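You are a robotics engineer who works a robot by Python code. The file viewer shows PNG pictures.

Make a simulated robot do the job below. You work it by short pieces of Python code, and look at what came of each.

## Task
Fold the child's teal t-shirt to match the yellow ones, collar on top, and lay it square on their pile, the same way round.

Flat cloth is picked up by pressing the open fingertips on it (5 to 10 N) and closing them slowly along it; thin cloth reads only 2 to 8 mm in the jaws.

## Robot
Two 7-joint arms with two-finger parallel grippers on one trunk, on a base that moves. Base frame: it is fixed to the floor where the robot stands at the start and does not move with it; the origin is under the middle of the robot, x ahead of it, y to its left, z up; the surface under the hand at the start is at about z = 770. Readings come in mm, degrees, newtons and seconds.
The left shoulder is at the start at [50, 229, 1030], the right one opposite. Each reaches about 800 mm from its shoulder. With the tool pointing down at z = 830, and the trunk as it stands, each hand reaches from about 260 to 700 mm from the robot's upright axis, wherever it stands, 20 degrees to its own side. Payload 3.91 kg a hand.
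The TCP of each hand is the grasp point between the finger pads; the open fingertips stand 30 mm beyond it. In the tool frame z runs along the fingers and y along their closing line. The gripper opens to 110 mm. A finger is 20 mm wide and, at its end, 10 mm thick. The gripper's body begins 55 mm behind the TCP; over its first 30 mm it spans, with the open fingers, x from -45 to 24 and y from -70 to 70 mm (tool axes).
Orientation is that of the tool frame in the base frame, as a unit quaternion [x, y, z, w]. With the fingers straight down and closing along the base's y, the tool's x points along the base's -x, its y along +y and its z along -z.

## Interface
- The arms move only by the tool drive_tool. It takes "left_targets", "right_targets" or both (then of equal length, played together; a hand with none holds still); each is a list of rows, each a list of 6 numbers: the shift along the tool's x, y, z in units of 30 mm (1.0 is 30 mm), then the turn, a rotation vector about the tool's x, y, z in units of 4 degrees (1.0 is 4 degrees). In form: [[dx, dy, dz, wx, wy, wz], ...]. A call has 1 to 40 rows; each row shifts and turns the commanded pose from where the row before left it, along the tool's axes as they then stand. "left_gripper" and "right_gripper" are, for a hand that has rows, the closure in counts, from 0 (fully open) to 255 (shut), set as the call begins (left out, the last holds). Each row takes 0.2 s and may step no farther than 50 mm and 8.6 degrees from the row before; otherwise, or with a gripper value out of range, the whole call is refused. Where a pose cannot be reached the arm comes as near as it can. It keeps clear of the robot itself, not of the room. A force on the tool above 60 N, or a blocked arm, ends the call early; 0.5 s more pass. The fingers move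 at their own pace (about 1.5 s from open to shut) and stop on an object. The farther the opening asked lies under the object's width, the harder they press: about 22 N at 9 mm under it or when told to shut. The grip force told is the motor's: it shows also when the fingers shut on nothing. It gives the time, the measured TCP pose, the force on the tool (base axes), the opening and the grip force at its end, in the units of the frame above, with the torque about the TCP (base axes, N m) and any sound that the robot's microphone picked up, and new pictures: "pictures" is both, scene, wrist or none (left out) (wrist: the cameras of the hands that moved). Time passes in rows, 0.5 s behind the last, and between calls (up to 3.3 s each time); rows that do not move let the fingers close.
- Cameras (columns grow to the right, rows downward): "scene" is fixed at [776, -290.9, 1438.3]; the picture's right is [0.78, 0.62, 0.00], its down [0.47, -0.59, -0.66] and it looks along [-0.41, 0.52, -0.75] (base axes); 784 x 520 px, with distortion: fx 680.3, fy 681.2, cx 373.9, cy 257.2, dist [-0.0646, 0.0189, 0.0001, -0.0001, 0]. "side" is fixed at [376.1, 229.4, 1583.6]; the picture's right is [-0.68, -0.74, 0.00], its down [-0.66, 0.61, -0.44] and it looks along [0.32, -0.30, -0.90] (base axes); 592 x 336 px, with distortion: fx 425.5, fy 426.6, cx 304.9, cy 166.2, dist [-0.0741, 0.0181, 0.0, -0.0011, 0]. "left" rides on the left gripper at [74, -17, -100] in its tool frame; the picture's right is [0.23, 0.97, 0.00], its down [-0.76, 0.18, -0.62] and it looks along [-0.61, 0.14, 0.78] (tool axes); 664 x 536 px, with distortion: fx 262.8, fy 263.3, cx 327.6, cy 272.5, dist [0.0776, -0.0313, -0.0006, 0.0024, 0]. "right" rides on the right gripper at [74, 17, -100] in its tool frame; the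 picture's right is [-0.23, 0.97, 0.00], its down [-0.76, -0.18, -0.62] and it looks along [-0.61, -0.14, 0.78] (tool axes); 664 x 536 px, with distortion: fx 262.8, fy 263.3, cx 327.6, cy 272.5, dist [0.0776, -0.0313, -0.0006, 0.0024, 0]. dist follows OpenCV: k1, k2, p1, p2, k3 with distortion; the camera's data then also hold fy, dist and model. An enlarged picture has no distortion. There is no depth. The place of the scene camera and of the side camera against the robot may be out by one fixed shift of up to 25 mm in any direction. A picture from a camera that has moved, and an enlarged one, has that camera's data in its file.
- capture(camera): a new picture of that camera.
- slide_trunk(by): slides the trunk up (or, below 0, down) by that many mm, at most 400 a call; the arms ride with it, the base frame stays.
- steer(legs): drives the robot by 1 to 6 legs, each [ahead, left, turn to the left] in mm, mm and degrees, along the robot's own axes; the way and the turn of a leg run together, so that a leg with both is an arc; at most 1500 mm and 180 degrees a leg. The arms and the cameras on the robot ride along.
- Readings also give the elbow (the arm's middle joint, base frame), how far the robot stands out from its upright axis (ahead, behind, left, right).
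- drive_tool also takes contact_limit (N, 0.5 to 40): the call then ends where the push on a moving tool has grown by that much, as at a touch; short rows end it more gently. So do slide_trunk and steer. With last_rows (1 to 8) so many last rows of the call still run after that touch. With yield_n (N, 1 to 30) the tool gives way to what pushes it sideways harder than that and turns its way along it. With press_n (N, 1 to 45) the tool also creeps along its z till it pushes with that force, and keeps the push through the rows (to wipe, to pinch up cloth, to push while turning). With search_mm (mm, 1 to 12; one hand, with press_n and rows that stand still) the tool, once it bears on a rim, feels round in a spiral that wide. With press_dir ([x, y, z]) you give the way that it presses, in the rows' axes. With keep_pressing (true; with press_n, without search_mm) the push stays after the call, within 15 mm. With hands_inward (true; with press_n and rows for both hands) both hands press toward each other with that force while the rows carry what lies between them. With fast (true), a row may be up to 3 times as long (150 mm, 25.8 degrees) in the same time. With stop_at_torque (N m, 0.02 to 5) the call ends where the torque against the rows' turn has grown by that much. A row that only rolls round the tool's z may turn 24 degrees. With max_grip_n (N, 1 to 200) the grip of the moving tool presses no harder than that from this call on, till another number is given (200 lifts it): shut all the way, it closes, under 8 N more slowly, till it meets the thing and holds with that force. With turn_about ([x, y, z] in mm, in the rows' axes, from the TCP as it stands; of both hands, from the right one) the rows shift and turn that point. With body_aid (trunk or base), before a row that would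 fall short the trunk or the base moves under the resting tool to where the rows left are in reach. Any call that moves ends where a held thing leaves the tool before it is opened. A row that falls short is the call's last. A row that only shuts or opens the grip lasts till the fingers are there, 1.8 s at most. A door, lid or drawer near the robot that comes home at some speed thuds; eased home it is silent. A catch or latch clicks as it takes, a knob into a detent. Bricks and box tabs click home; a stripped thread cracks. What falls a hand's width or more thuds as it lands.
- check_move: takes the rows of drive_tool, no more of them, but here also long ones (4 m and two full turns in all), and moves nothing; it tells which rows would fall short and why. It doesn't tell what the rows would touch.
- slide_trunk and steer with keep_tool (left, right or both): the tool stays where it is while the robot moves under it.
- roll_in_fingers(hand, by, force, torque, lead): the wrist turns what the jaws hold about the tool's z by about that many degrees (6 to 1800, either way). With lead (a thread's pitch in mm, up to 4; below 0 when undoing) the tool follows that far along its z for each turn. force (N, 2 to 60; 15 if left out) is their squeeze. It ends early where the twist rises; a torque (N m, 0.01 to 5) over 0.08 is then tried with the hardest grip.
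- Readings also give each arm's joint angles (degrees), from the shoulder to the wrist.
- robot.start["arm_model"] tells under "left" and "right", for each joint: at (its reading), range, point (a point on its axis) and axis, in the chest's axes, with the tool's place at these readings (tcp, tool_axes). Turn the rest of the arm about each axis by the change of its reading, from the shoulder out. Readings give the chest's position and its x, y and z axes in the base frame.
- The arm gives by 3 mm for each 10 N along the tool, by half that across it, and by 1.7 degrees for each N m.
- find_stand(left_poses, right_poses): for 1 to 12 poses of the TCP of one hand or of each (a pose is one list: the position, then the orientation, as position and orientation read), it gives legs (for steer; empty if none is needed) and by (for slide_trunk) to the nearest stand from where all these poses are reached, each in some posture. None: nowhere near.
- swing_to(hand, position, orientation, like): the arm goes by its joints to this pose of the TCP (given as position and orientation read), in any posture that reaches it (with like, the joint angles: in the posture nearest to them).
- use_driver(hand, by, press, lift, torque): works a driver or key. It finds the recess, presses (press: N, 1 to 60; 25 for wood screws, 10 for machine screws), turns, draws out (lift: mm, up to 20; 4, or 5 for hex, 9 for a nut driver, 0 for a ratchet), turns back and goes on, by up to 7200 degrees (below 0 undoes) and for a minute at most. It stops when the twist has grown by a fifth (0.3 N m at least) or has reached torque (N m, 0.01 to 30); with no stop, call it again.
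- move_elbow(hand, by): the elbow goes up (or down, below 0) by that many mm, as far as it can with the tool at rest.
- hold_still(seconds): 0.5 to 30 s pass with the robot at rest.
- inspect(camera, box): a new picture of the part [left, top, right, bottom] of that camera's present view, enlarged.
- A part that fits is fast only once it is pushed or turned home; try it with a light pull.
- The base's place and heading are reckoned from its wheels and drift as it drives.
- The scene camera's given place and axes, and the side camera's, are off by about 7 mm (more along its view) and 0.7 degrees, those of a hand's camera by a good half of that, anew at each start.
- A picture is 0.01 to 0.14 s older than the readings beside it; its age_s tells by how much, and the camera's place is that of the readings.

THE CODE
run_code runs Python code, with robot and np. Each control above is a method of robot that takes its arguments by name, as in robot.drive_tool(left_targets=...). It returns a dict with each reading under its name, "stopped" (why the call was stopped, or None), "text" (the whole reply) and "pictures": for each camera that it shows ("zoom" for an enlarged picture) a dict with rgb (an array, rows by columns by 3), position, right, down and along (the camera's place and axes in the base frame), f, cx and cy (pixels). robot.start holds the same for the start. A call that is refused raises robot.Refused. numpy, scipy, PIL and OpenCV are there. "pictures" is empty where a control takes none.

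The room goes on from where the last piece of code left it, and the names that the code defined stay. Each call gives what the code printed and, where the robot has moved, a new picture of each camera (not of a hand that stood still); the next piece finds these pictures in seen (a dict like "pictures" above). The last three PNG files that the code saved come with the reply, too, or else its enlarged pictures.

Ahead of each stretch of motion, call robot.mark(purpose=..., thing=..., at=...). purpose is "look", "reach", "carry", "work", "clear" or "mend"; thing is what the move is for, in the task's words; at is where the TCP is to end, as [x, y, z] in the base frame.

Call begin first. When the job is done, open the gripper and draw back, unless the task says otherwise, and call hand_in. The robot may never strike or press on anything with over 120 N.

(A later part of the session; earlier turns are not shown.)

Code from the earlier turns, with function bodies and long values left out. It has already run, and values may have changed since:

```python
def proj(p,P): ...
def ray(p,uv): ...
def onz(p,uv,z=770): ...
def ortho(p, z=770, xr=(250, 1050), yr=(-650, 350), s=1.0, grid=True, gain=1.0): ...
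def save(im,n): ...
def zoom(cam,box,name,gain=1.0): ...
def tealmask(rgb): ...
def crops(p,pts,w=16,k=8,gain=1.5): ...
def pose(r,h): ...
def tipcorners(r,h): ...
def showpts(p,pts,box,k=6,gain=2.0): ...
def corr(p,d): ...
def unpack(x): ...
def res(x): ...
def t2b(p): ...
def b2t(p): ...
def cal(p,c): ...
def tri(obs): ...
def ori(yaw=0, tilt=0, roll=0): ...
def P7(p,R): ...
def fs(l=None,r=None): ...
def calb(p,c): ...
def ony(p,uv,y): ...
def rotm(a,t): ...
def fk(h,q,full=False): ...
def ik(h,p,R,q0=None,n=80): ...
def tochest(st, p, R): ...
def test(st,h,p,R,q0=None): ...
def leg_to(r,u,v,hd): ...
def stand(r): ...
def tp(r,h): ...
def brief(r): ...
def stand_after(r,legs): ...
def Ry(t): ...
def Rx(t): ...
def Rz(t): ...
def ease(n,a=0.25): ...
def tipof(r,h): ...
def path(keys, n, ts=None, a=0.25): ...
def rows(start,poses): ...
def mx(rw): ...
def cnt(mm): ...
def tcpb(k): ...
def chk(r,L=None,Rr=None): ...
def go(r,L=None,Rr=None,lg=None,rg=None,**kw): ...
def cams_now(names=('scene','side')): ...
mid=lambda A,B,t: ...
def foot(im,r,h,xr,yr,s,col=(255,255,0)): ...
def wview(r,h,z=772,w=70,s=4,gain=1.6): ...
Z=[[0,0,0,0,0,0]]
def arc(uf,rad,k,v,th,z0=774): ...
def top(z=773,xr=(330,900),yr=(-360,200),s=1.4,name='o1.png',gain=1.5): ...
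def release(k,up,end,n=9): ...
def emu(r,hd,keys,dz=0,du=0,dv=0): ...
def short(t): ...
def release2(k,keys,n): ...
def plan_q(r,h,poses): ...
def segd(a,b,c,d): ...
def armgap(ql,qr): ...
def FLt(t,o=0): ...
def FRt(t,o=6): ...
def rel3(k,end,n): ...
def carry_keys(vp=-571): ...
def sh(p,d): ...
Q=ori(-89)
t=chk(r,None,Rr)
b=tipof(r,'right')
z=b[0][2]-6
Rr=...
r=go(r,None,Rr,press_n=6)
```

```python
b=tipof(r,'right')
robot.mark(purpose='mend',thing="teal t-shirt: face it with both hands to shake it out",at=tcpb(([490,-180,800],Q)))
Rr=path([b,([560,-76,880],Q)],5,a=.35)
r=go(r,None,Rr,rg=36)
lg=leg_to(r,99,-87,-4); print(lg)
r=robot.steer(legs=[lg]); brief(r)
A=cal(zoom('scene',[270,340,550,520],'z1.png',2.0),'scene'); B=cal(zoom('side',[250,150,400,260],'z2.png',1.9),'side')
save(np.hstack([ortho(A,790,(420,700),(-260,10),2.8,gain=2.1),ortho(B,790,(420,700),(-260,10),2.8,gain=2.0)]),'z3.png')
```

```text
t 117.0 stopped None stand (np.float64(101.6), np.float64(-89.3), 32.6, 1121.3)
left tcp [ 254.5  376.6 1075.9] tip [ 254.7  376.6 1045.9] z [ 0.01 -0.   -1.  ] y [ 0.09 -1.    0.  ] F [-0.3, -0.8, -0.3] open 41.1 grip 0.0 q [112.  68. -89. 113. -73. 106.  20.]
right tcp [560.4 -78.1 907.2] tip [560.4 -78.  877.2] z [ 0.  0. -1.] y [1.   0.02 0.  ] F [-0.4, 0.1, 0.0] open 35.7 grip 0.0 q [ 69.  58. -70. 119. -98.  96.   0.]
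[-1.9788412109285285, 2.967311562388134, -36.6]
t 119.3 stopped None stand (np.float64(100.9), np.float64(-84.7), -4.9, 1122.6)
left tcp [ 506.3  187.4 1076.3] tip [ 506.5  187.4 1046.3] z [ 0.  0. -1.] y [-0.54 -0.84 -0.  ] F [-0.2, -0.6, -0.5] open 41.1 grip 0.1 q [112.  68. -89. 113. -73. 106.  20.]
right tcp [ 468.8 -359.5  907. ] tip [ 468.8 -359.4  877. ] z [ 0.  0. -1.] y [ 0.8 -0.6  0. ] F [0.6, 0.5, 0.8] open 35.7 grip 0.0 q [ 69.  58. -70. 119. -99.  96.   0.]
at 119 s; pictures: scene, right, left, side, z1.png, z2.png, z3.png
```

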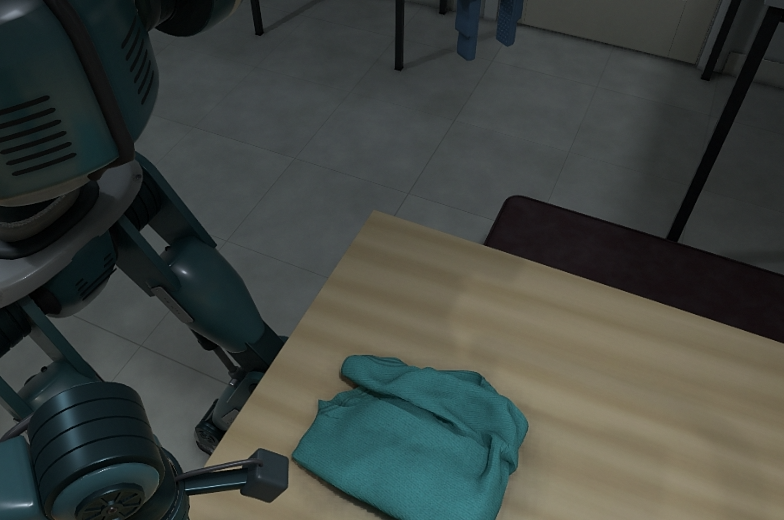

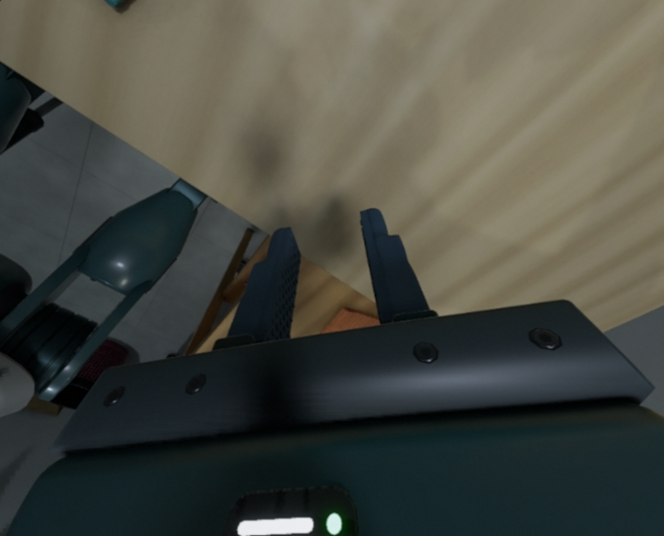

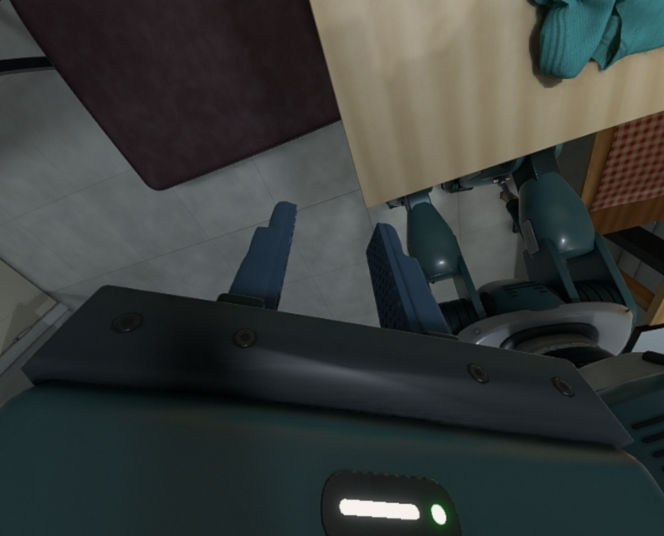

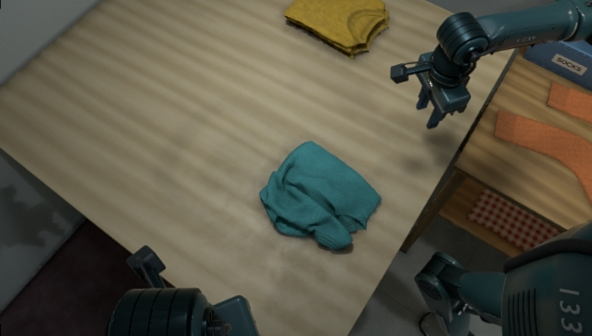

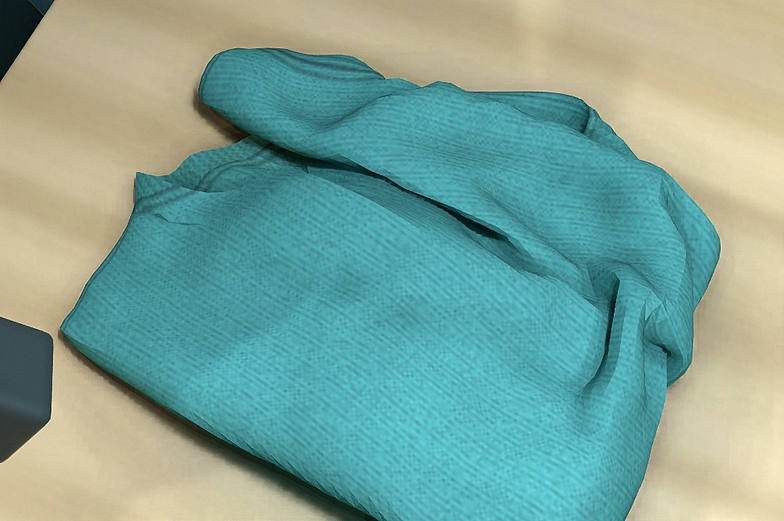

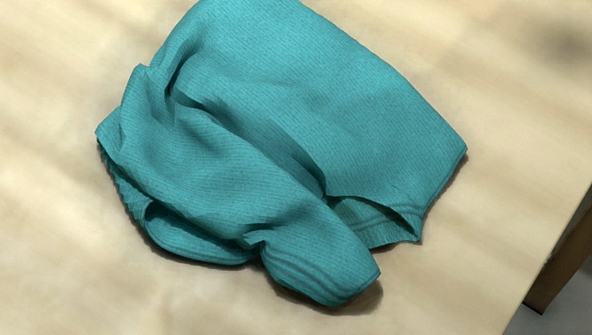

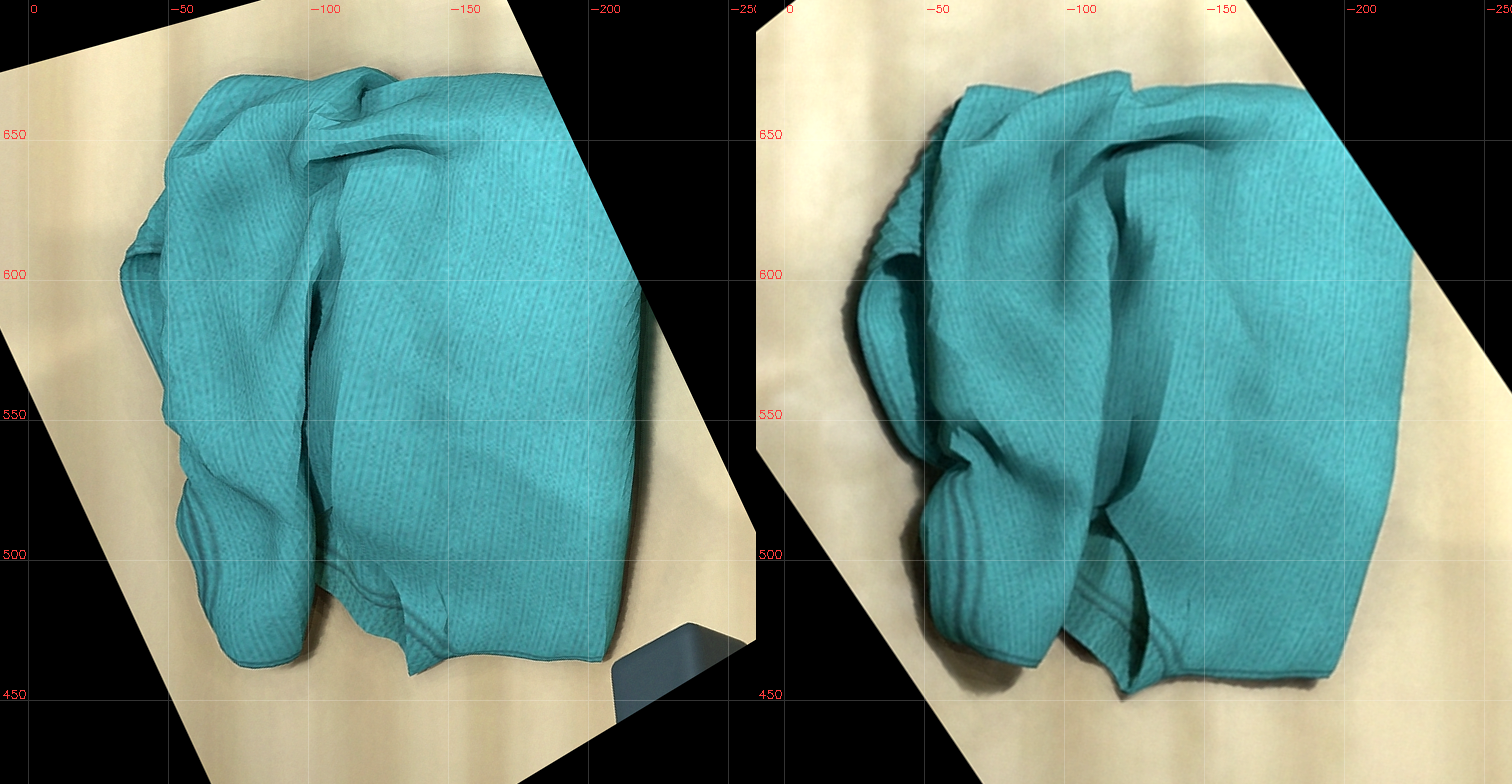

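```python
W={k:cal(robot.capture(camera=k)['pictures'][k],k) for k in('left','right')}
print('table corner (was 378.3,169.6)',onz(W['left'],[[367.5,208]],769.5).round(1))
Cl=cal(zoom('left',[510,0,664,110],'z1.png',1.5),'left')
OL,OR=ori(90),ori(-90)
vc=-118
def both(u,z,t=0,w=115): return ([u,vc+w,z],Ry(t)@OL),([u,vc-w,z],Ry(t)@OR)
for dz in (100,160):
  for u,t in ((365,0),(365,10),(345,0),(345,10)):
    ks=[both(480,900+dz,0),both(480,1170,0),both(u,1170,t),both(u,1090,t)]
    print(dz,u,t,short(chk(r,emu(r,-4.9,[k[0] for k in ks],dz=dz),emu(r,-4.9,[k[1] for k in ks],dz=dz))))
  ks=[both(365,1090,0),both(520,1000,0),both(650,890,15),both(735,795,25)]
  print(dz,'lay',short(chk(r,emu(r,-4.9,[k[0] for k in ks],dz=dz),emu(r,-4.9,[k[1] for k in ks],dz=dz))))
```

```text
table corner (was 378.3,169.6) [[376.1 163.3 769.5]]
100 365 0 every row is in reach
100 365 10 every row is in reach
100 345 0 every row is in reach
100 345 10 left hand would fall short: row 4 (row 4: joint 4 at its end (1 is at the shoulder); short by 28.0 mm and 0.0 degrees; the last pose is in reach with the trunk moved by -50.0 mm)
right hand would fall short: row 4 (row 4: joint 4 at its end (1 is at the shoulder); short by 25.0 mm and 0.0 degrees; the last pose is in reach with 
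100 lay every row is in reach
160 365 0 every row is in reach
160 365 10 left hand would fall short: row 4 (row 4: joint 4 at its end (1 is at the shoulder); short by 58.0 mm and 0.0 degrees; the last pose is in reach with the trunk moved by -100.0 mm)
right hand would fall short: row 4 (row 4: joint 4 at its end (1 is at the shoulder); short by 41.0 mm and 0.0 degrees; the last pose is in reach with
160 345 0 every row is in reach
160 345 10 left hand would fall short: row 3, 4 (row 3: joint 4 at its end (1 is at the shoulder); short by 5.0 mm and 0.0 degrees; the last pose is in reach with the trunk moved by -100.0 mm)
right hand would fall short: row 4 (row 4: joint 4 at its end (1 is at the shoulder); short by 81.0 mm and 0.0 degrees; the last pose is in reach wi
160 lay every row is in reach
at 119 s; pictures: scene, side, z1.png
```

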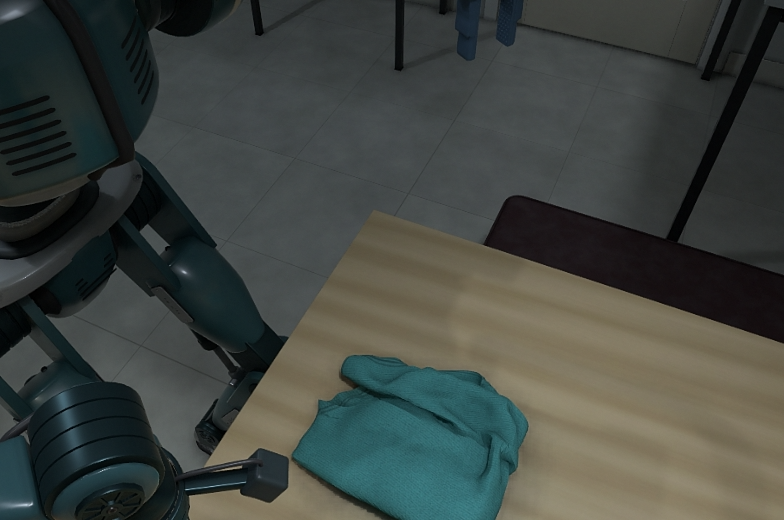

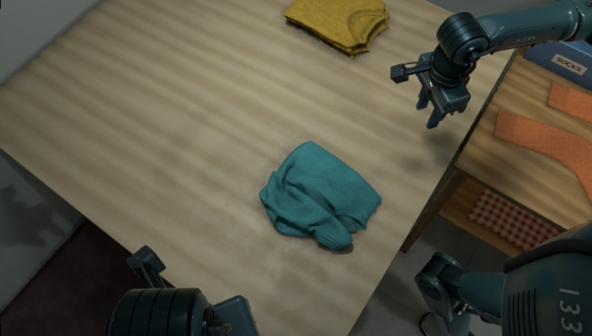

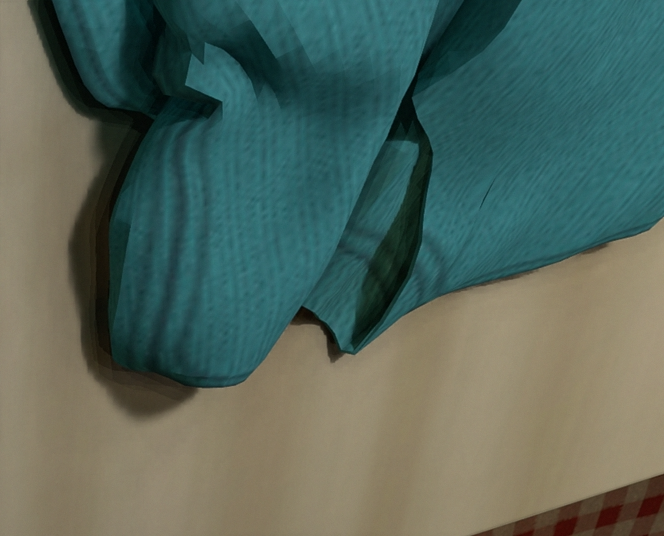

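```python
a,b=tipof(r,'left'),tipof(r,'right')
GL,GR=ori(110,-20),ori(-72,-20)
L=path([a,([484,-55,880],ori(112,-18)),([481,-80,822],GL)],14,a=.3)
Rr=path([b,([480,-215,860],ori(-76,-18)),([481,-188,815],GR)],14,a=.3)
def campt(k,h):
    p,R=k; return np.array(p)-30*R[:,2]+R@[88,-17 if h=='left' else 17,-108]
print([round(np.linalg.norm(campt(p,'left')-campt(q,'right'))) for p,q in zip(L,Rr)])
t=chk(r,L,Rr); print(short(t),mx(rows(a,L)),mx(rows(b,Rr)))
robot.mark(purpose='mend',thing="teal t-shirt: take both shoulders to shake it out",at=tcpb(([481,-188,778],GR)))
if t.startswith('every'):
    r=go(r,L,Rr,lg=36,rg=34)
    save(np.hstack([wview(r,'left',795,gain=1.7),wview(r,'right',785,gain=2.4)]),'o2.png')
```

```text
[479, 453, 413, 360, 301, 248, 201, 159, 123, 91, 69, 57, 50, 48]
every row is in reach (np.float64(38.3), np.float64(4.9)) (np.float64(21.1), np.float64(7.5))
t 122.8 stopped None stand (np.float64(100.9), np.float64(-84.7), -4.9, 1120.2)
left tcp [475.5 -71.  850.1] tip [479.  -80.7 821.9] z [ 0.12 -0.32 -0.94] y [-0.94 -0.34  0.  ] F [-0.4, 0.6, -0.9] open 35.4 grip 0.1 q [  82.   37. -101.  122. -111.   62.   23.]
right tcp [ 484.3 -197.6  842.7] tip [ 481.1 -187.9  814.5] z [-0.1   0.32 -0.94] y [0.95 0.31 0.  ] F [0.9, -0.4, -0.2] open 33.5 grip 0.0 q [ 62.  37. -73. 107. -97.  82. -48.]
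at 123 s; pictures: scene, right, left, side, o2.png
```

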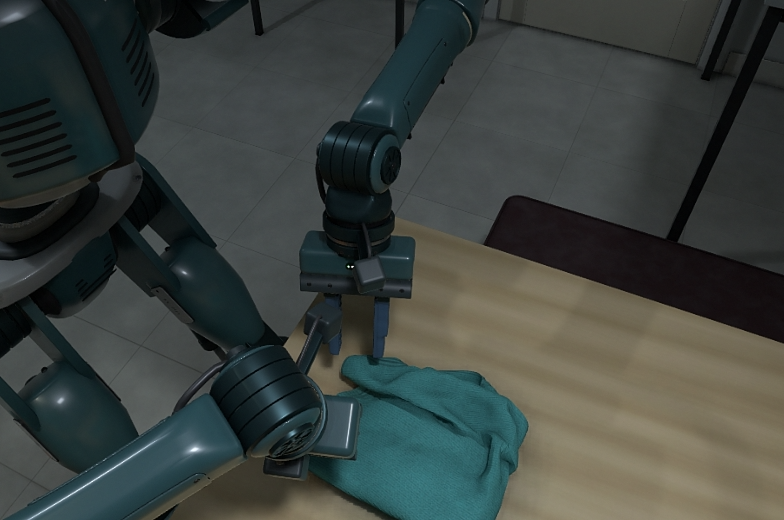

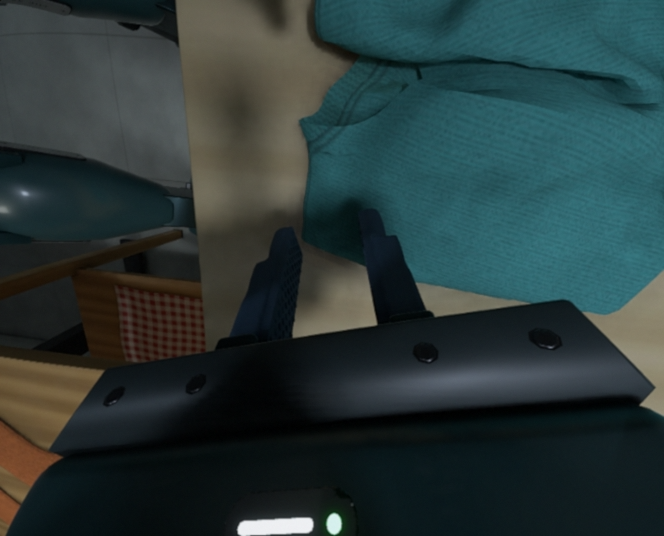

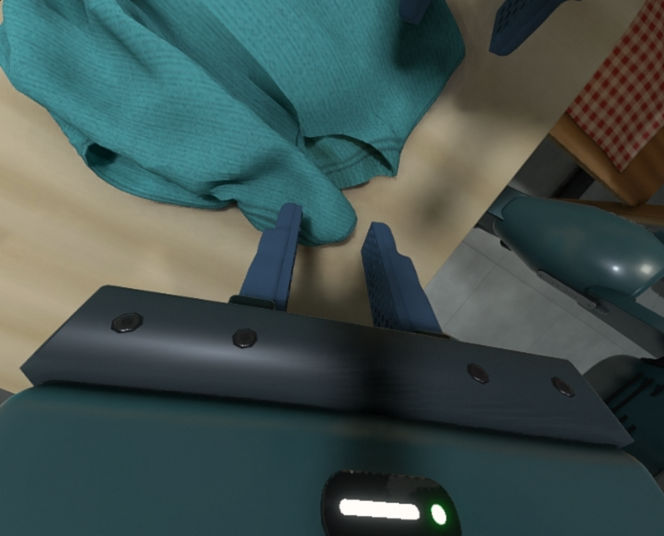

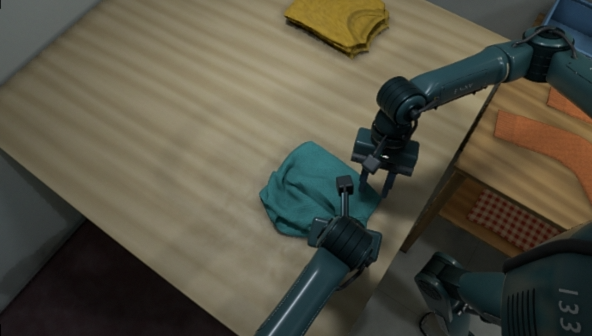

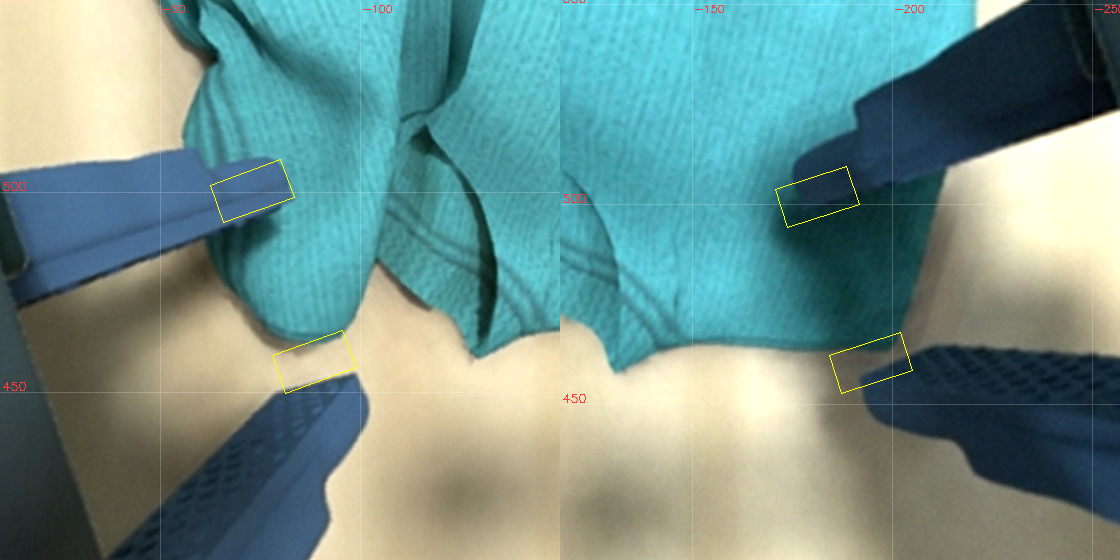

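```python
a,b=tipof(r,'left'),tipof(r,'right')
GL,GR=ori(110,-25),ori(-72,-25)
L=path([a,([482,-84,805],GL),([483,-85,785],GL)],6,ts=[0,.55,1],a=.2); Rr=path([b,([484,-185,801],GR),([485,-183,784],GR)],6,ts=[0,.55,1],a=.2)
L+=[L[-1]]*6; Rr+=[Rr[-1]]*6
d=[round(np.linalg.norm(campt(p,'left')-campt(q,'right'))) for p,q in zip(L,Rr)]; print(d)
pd=[float(x) for x in GL.T@[0,0,-1]]; print(pd,GR.T@[0,0,-1])
t=chk(r,L,Rr); print(short(t))
if t.startswith('every') and min(d)>=47:
    r=go(r,L,Rr,press_n=7,press_dir=pd); print(r['left_mean force'],r['right_mean force'])
    za=zoom('left',[230,130,430,300],'z1.png',1.6); zb=zoom('right',[230,140,430,310],'z2.png',2.4)
```

```text
[48, 54, 61, 61, 60, 59, 59, 59, 59, 59, 59, 59]
[-0.42261826174069944, 0.0, 0.90630778703665] [-0.42261826  0.          0.90630779]
every row is in reach
t 125.3 stopped None stand (np.float64(100.9), np.float64(-84.7), -4.9, 1119.9)
left tcp [478.4 -73.6 807.4] tip [482.9 -85.5 780.2] z [ 0.15 -0.4  -0.91] y [-0.94 -0.34 -0.01] F [-1.4, 1.1, 6.8] open 35.5 grip 0.1 q [  75.   39. -102.  119. -121.   54.   23.]
right tcp [ 489.6 -194.7  804.7] tip [ 485.8 -182.6  777.6] z [-0.13  0.41 -0.9 ] y [0.95 0.31 0.  ] F [-1.0, -1.9, 6.2] open 33.4 grip 0.0 q [ 56.  37. -73. 102. -96.  76. -55.]
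[-1.16, 1.06, 10.81] [-0.5, -1.75, 10.19]
at 125 s; pictures: scene, right, left, side, z1.png, z2.png
```

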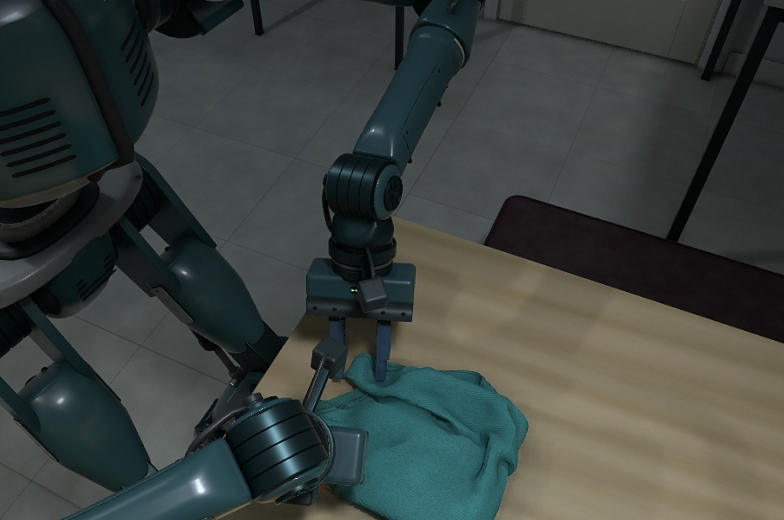

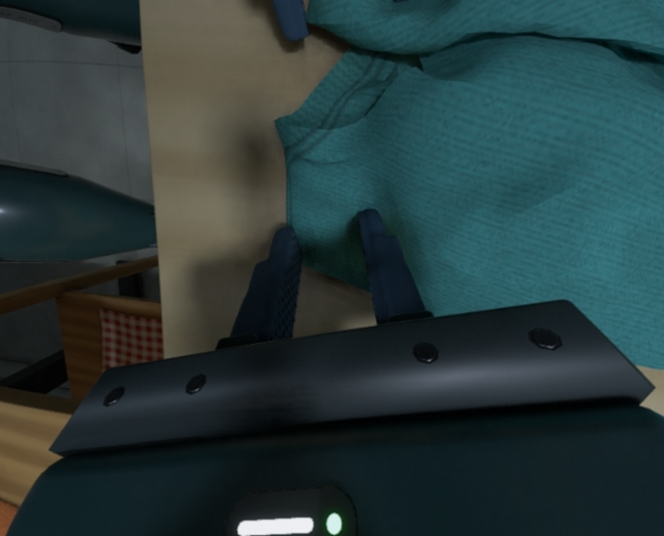

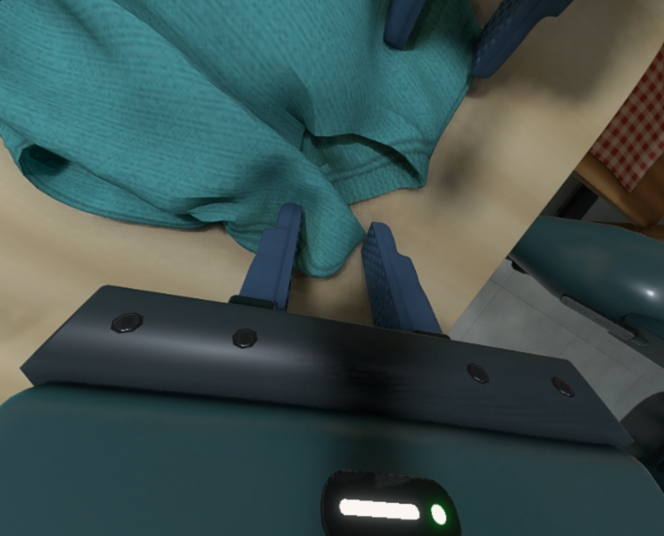

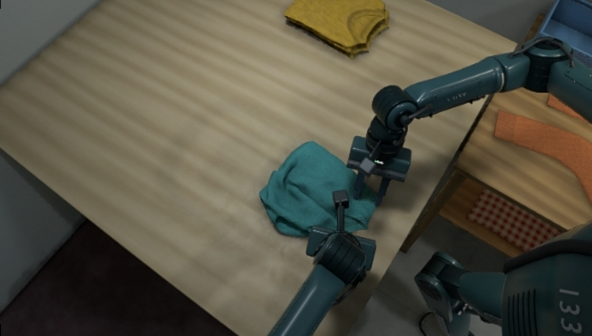

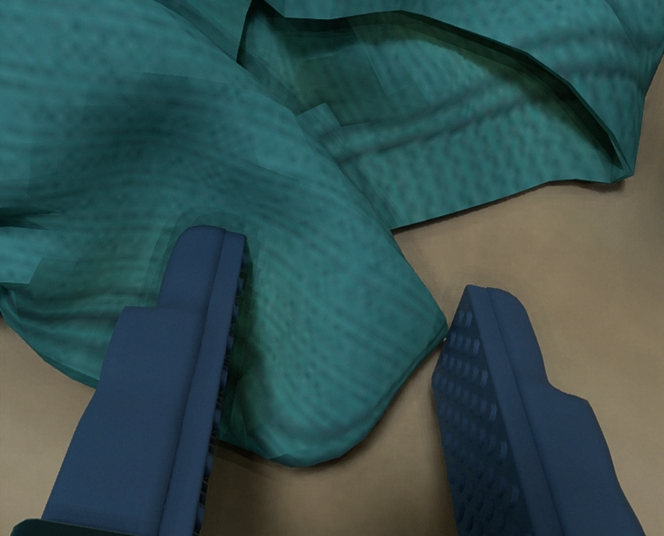

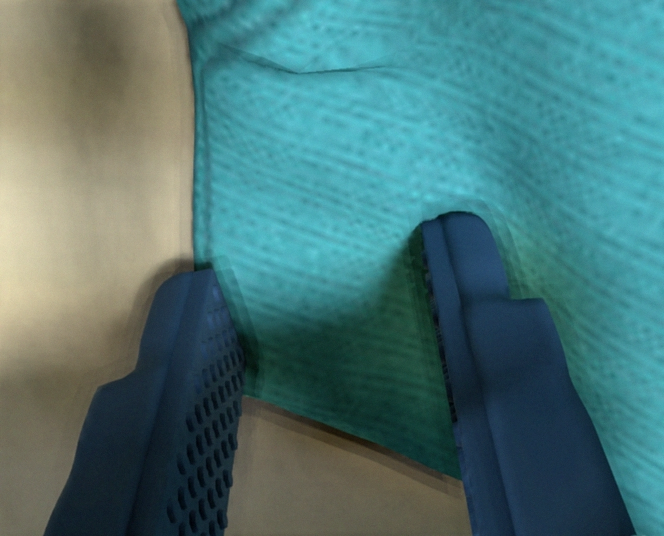

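```python
r=robot.drive_tool(left_targets=Z*6,right_targets=Z*6,left_gripper=255,right_gripper=255,press_n=7,press_dir=pd,max_grip_n=22); brief(r)
za=zoom('left',[230,130,430,300],'z1.png',1.6); zb=zoom('right',[230,140,430,310],'z2.png',2.4)
```

```text
t 128.0 stopped None stand (np.float64(101.0), np.float64(-84.7), -4.9, 1120.0)
left tcp [478.9 -73.8 807.1] tip [483.4 -85.8 780. ] z [ 0.15 -0.4  -0.9 ] y [-0.94 -0.34 -0.01] F [0.8, 2.1, 10.1] open 5.4 grip 14.7 q [  75.   39. -102.  119. -121.   54.   23.]
right tcp [ 489.4 -193.9  804.4] tip [ 485.7 -181.7  777.2] z [-0.13  0.41 -0.91] y [0.95 0.31 0.01] F [0.8, -0.7, 6.6] open 4.1 grip 22.5 q [ 56.  37. -73. 102. -96.  75. -55.]
at 128 s; pictures: scene, right, left, side, z1.png, z2.png
```

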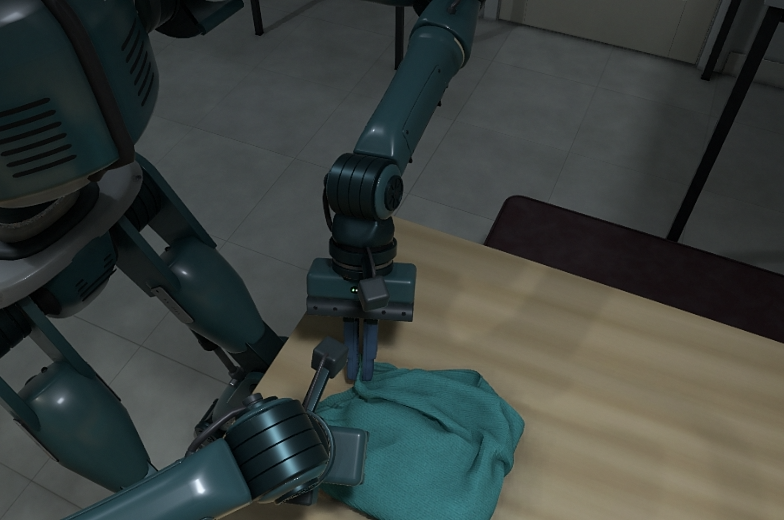

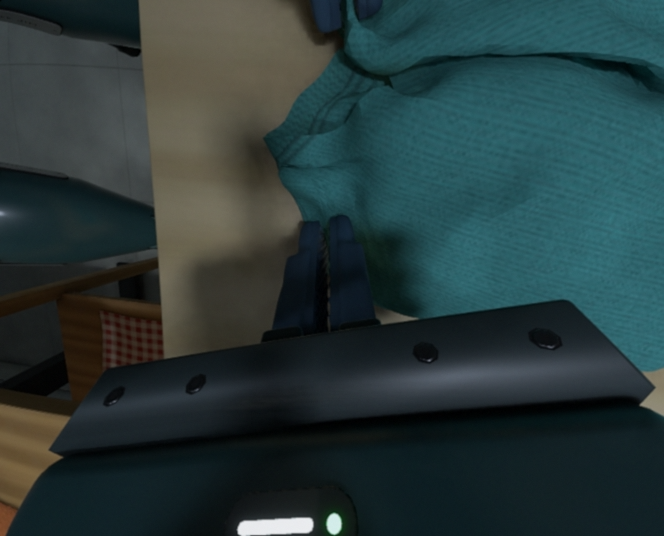

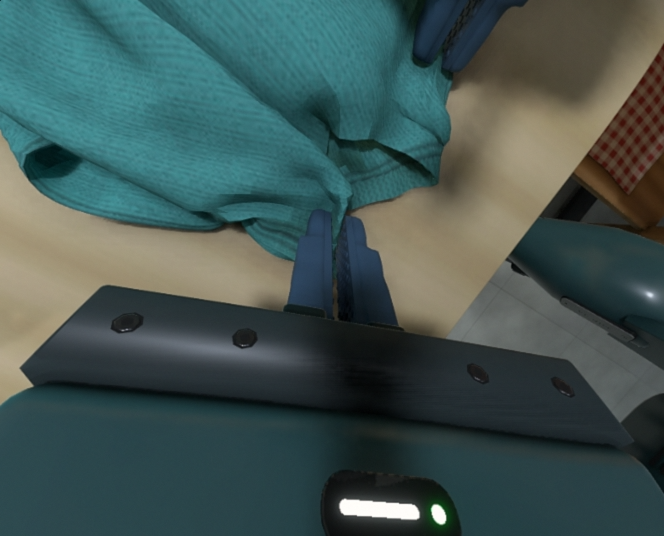

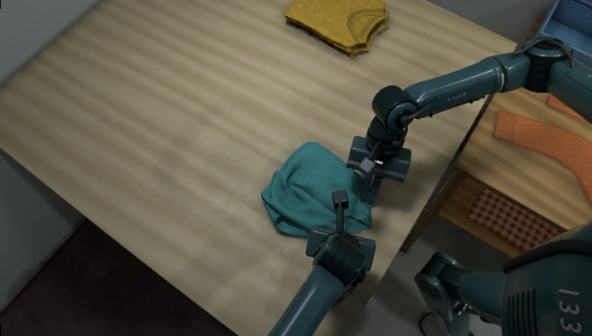

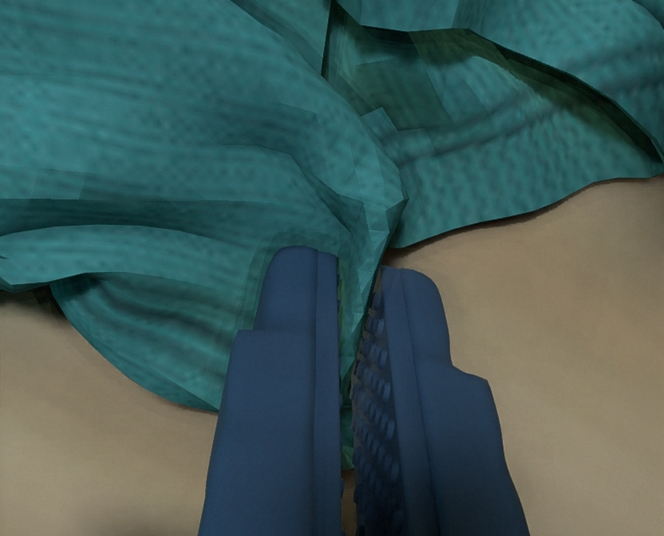

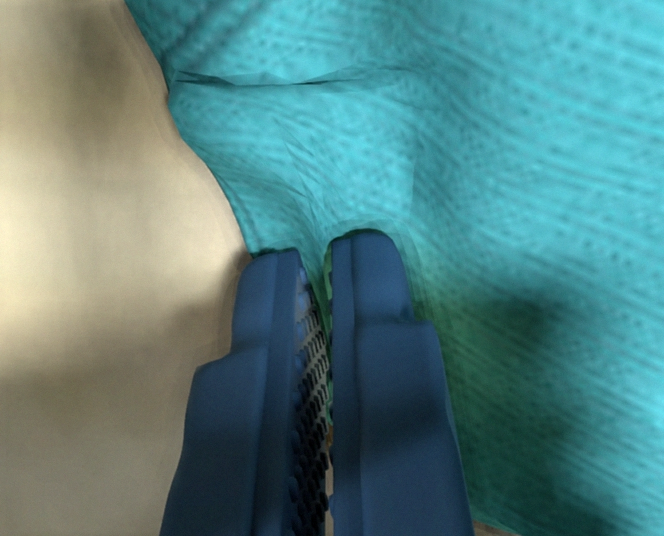

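```python
a,b=tipof(r,'left'),tipof(r,'right'); vc=-122
HL,HR=ori(102,-18),ori(-78,-18)
L=path([a,([484,-62,820],ori(108,-24)),([488,vc+98,900],ori(104,-20)),([490,vc+101,1050],HL)],16,a=.25)
Rr=path([b,([486,-194,818],ori(-74,-24)),([488,vc-98,900],ori(-76,-20)),([490,vc-101,1050],HR)],16,a=.25)
d=[round(np.linalg.norm(campt(p,'left')-campt(q,'right'))) for p,q in zip(L,Rr)]; print(d)
t=chk(r,L,Rr); print(short(t))
robot.mark(purpose='mend',thing="teal t-shirt: lift it by the shoulders and lay it out flat again",at=tcpb(([735,vc-110,795],ori(-90))))
if t.startswith('every') and min(d)>=50:
    r=go(r,L,Rr,lg=0,rg=0,max_grip_n=200)
    za=zoom('scene',[150,100,600,520],'z1.png',2.0)
```

```text
[60, 66, 75, 88, 103, 118, 128, 128, 128, 128, 127, 126, 125, 124, 123, 123]
every row is in reach
t 131.4 stopped None stand (np.float64(100.9), np.float64(-84.7), -4.9, 1122.1)
left tcp [ 490.7  -13.1 1076.6] tip [ 492.4  -22.3 1048.1] z [ 0.06 -0.3  -0.95] y [-0.98 -0.21  0.01] F [1.0, -4.5, -0.7] open 5.3 grip 13.6 q [107.  46. -82. 117. -70.  84.   1.]
right tcp [ 491.5 -232.6 1075.8] tip [ 489.3 -223.5 1047.3] z [-0.07  0.3  -0.95] y [ 0.98  0.21 -0.01] F [-1.2, 4.6, -0.3] open 3.4 grip 21.7 q [ 88.  39. -62. 105. -72. 102. -36.]
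at 132 s; pictures: scene, right, left, side, z1.png
```

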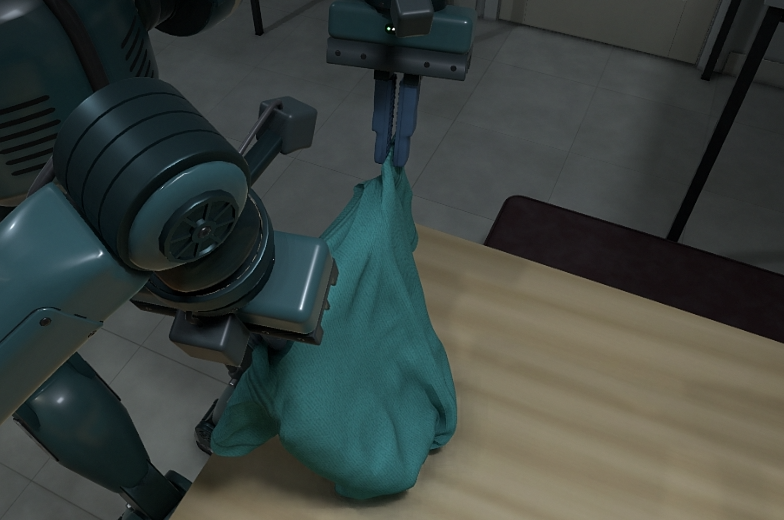

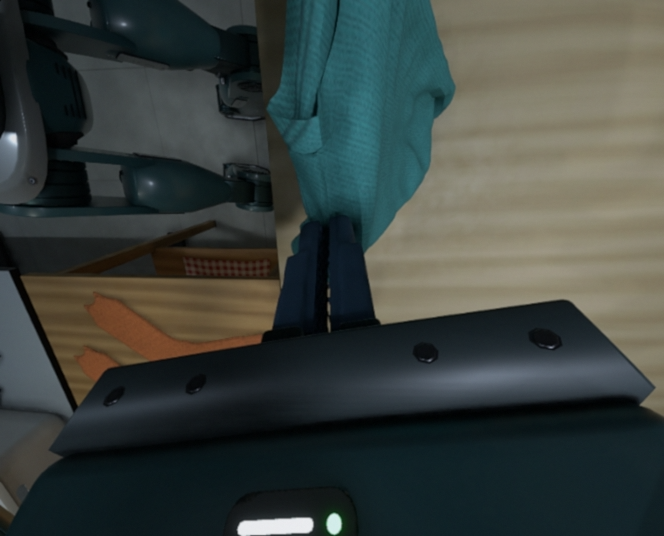

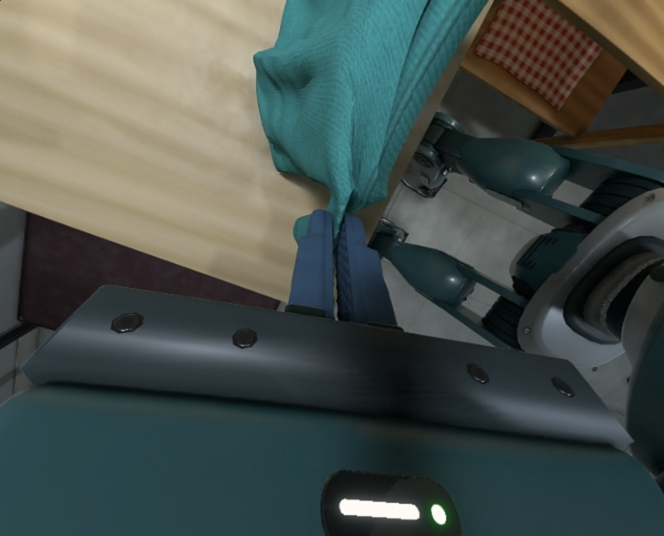

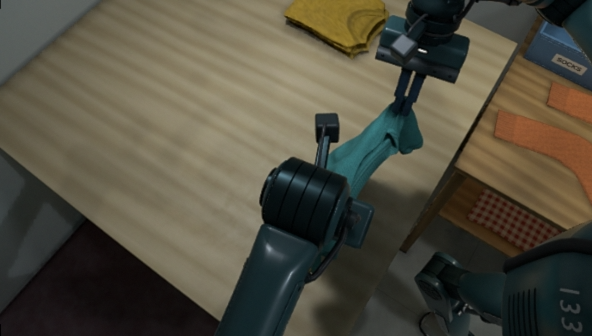

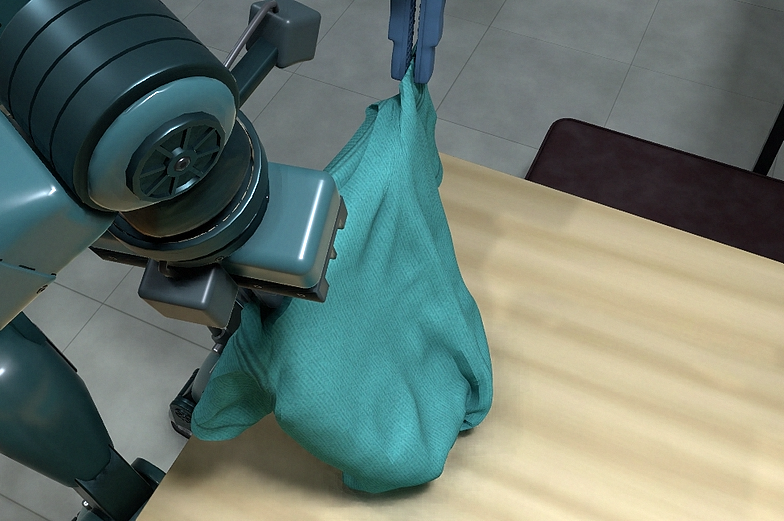

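```python
a,b=tipof(r,'left'),tipof(r,'right')
L=path([a,([487,-27,1075],HL)],4,a=.4); Rr=path([b,([487,-219,1075],HR)],4,a=.4)
r=go(r,L,Rr)
r=robot.slide_trunk(by=120); brief(r)
za=zoom('scene',[150,0,600,520],'z1.png',2.0); zb=zoom('left',[150,0,500,260],'z2.png',1.5); zc=zoom('right',[150,0,500,280],'z3.png',2)
```

```text
t 133.0 stopped None stand (np.float64(101.0), np.float64(-84.7), -4.9, 1120.7)
left tcp [ 483.2  -18.6 1103.7] tip [ 485.   -27.4 1075.1] z [ 0.06 -0.29 -0.95] y [-0.98 -0.21  0.  ] F [1.0, -1.4, -1.1] open 5.3 grip 13.2 q [111.  44. -82. 116. -67.  86.   2.]
right tcp [ 489.8 -229.6 1103.9] tip [ 487.8 -220.6 1075.3] z [-0.07  0.3  -0.95] y [ 0.98  0.2  -0.  ] F [0.3, 2.5, -0.4] open 3.4 grip 22.3 q [ 94.  38. -65. 103. -68. 102. -34.]
t 135.3 stopped None stand (np.float64(101.0), np.float64(-84.7), -4.9, 1242.8)
left tcp [ 483.6  -17.5 1221.8] tip [ 485.4  -26.3 1193.2] z [ 0.06 -0.29 -0.95] y [-0.98 -0.21  0.  ] F [0.6, -2.8, -1.2] open 5.3 grip 13.5 q [110.  44. -82. 116. -67.  86.   2.]
right tcp [ 491.  -228.8 1222.5] tip [ 489.  -219.9 1193.9] z [-0.07  0.3  -0.95] y [ 0.98  0.2  -0.01] F [-0.4, 2.0, -0.2] open 3.4 grip 22.4 q [ 95.  38. -66. 103. -68. 101. -35.]
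at 137 s; pictures: scene, right, left, side, z1.png, z2.png, z3.png
```

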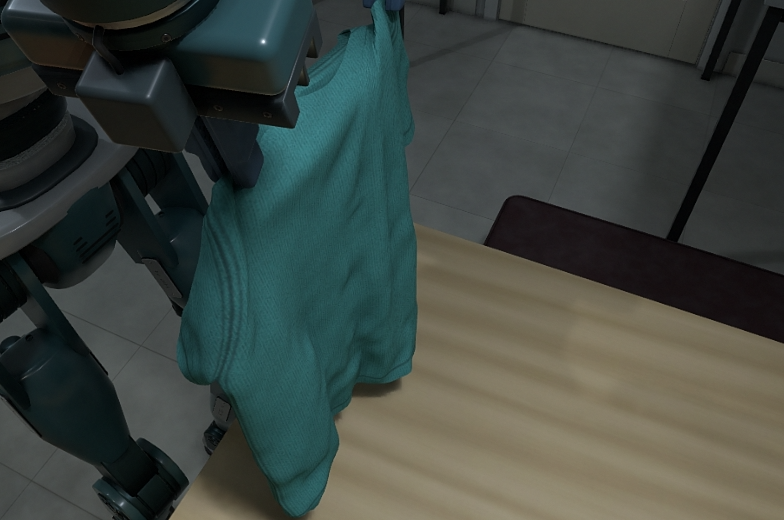

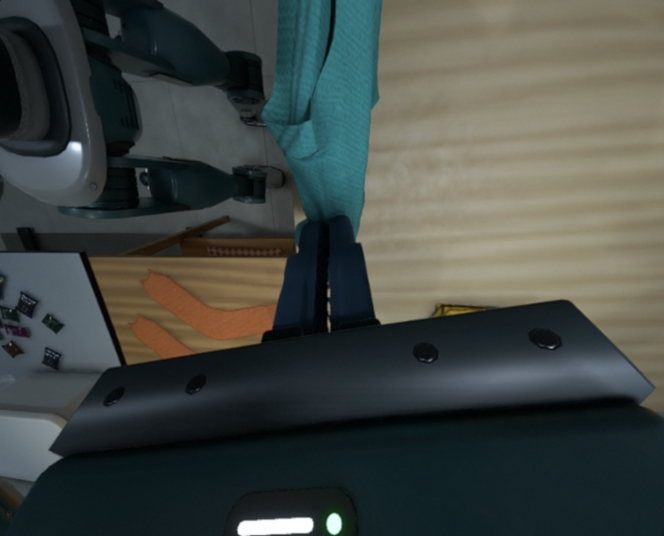

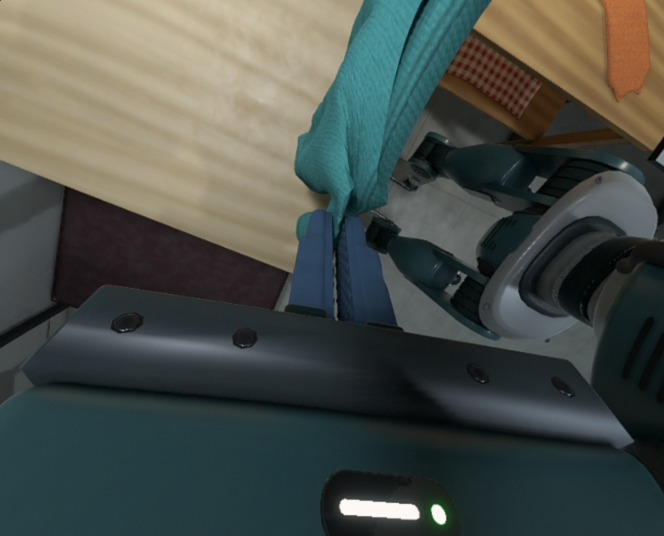

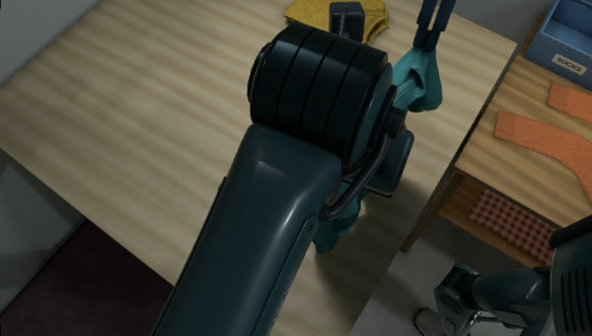

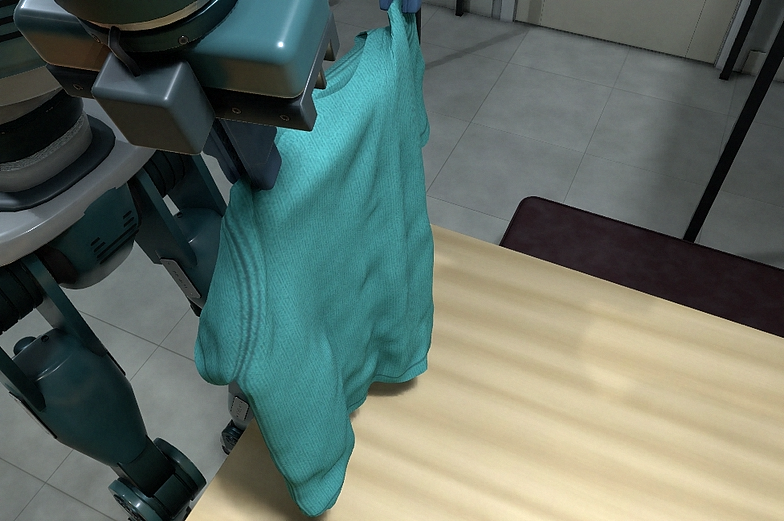

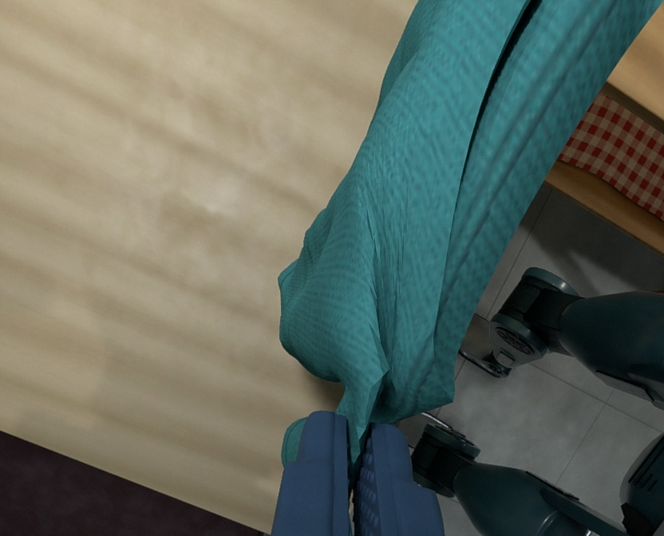

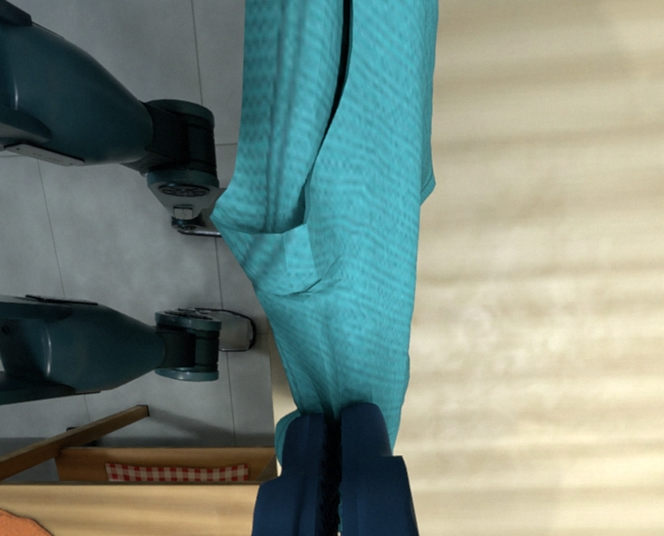

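```python
a,b=tipof(r,'left'),tipof(r,'right'); vc=-118
HL2,HR2=Ry(-6)@ori(98,-14),Ry(-6)@ori(-82,-14)
L=path([a,([450,vc+94,1218],HL),([332,vc+94,1212],HL2)],10,a=.3); Rr=path([b,([450,vc-94,1218],HR),([332,vc-94,1212],HR2)],10,a=.3)
d=[round(np.linalg.norm(campt(p,'left')-campt(q,'right'))) for p,q in zip(L,Rr)]; print(d)
t=chk(r,L,Rr); print(short(t))
print(plan_q(r,'left',L)[-1],plan_q(r,'right',Rr)[-1])
```

```text
[111, 110, 109, 106, 102, 97, 93, 89, 87, 86]
every row is in reach
(array([119.0132342 ,  43.30692528, -73.91283884, 133.69018291,
       -48.31730328,  84.97714082,  20.64576809]), np.float64(0.062271667612455305)) (array([101.85039232,  43.92872502, -60.44530197, 129.28452442,
       -49.4337968 ,  98.10663758,  -5.89474978]), np.float64(0.06531593817543944))
at 137 s; pictures: scene, side
```

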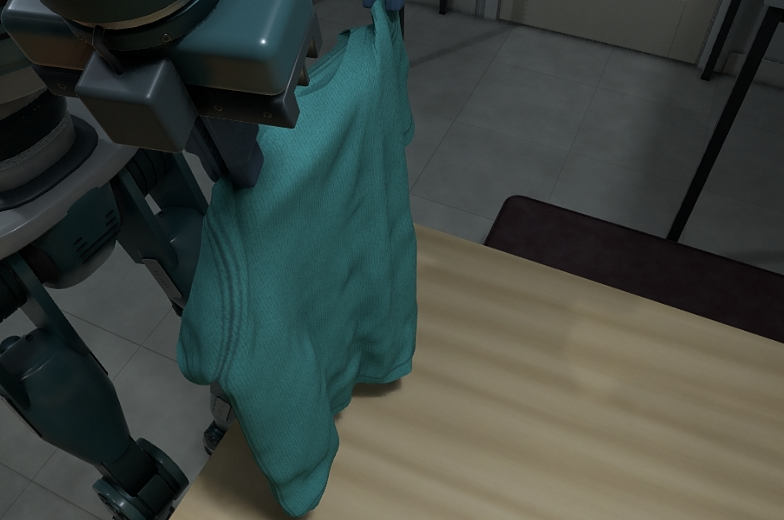

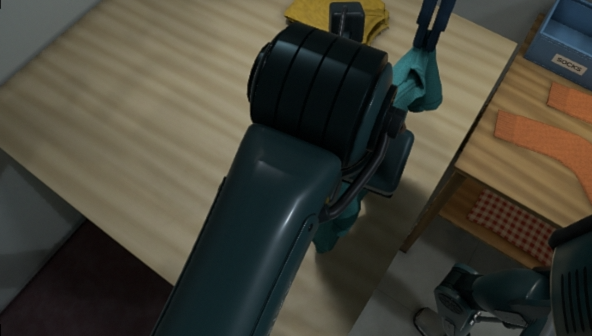

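```python
r=go(r,L,Rr)
za=zoom('scene',[0,100,450,520],'z1.png',2.2)
cs=cams_now()
```

```text
t 139.2 stopped None stand (np.float64(100.9), np.float64(-84.7), -4.9, 1241.7)
left tcp [ 335.2  -17.6 1240.4] tip [ 333.5  -24.8 1211.3] z [-0.06 -0.24 -0.97] y [-0.99 -0.14  0.09] F [0.9, -0.9, 0.5] open 5.2 grip 13.3 q [118.  44. -73. 134. -49.  86.  20.]
right tcp [ 334.6 -218.8 1241.1] tip [ 330.6 -211.5 1212.3] z [-0.13  0.24 -0.96] y [ 0.99  0.14 -0.1 ] F [-0.6, 0.9, -0.8] open 3.4 grip 21.6 q [102.  43. -61. 129. -50.  98.  -6.]
at 141 s; pictures: scene, right, left, side, z1.png
```

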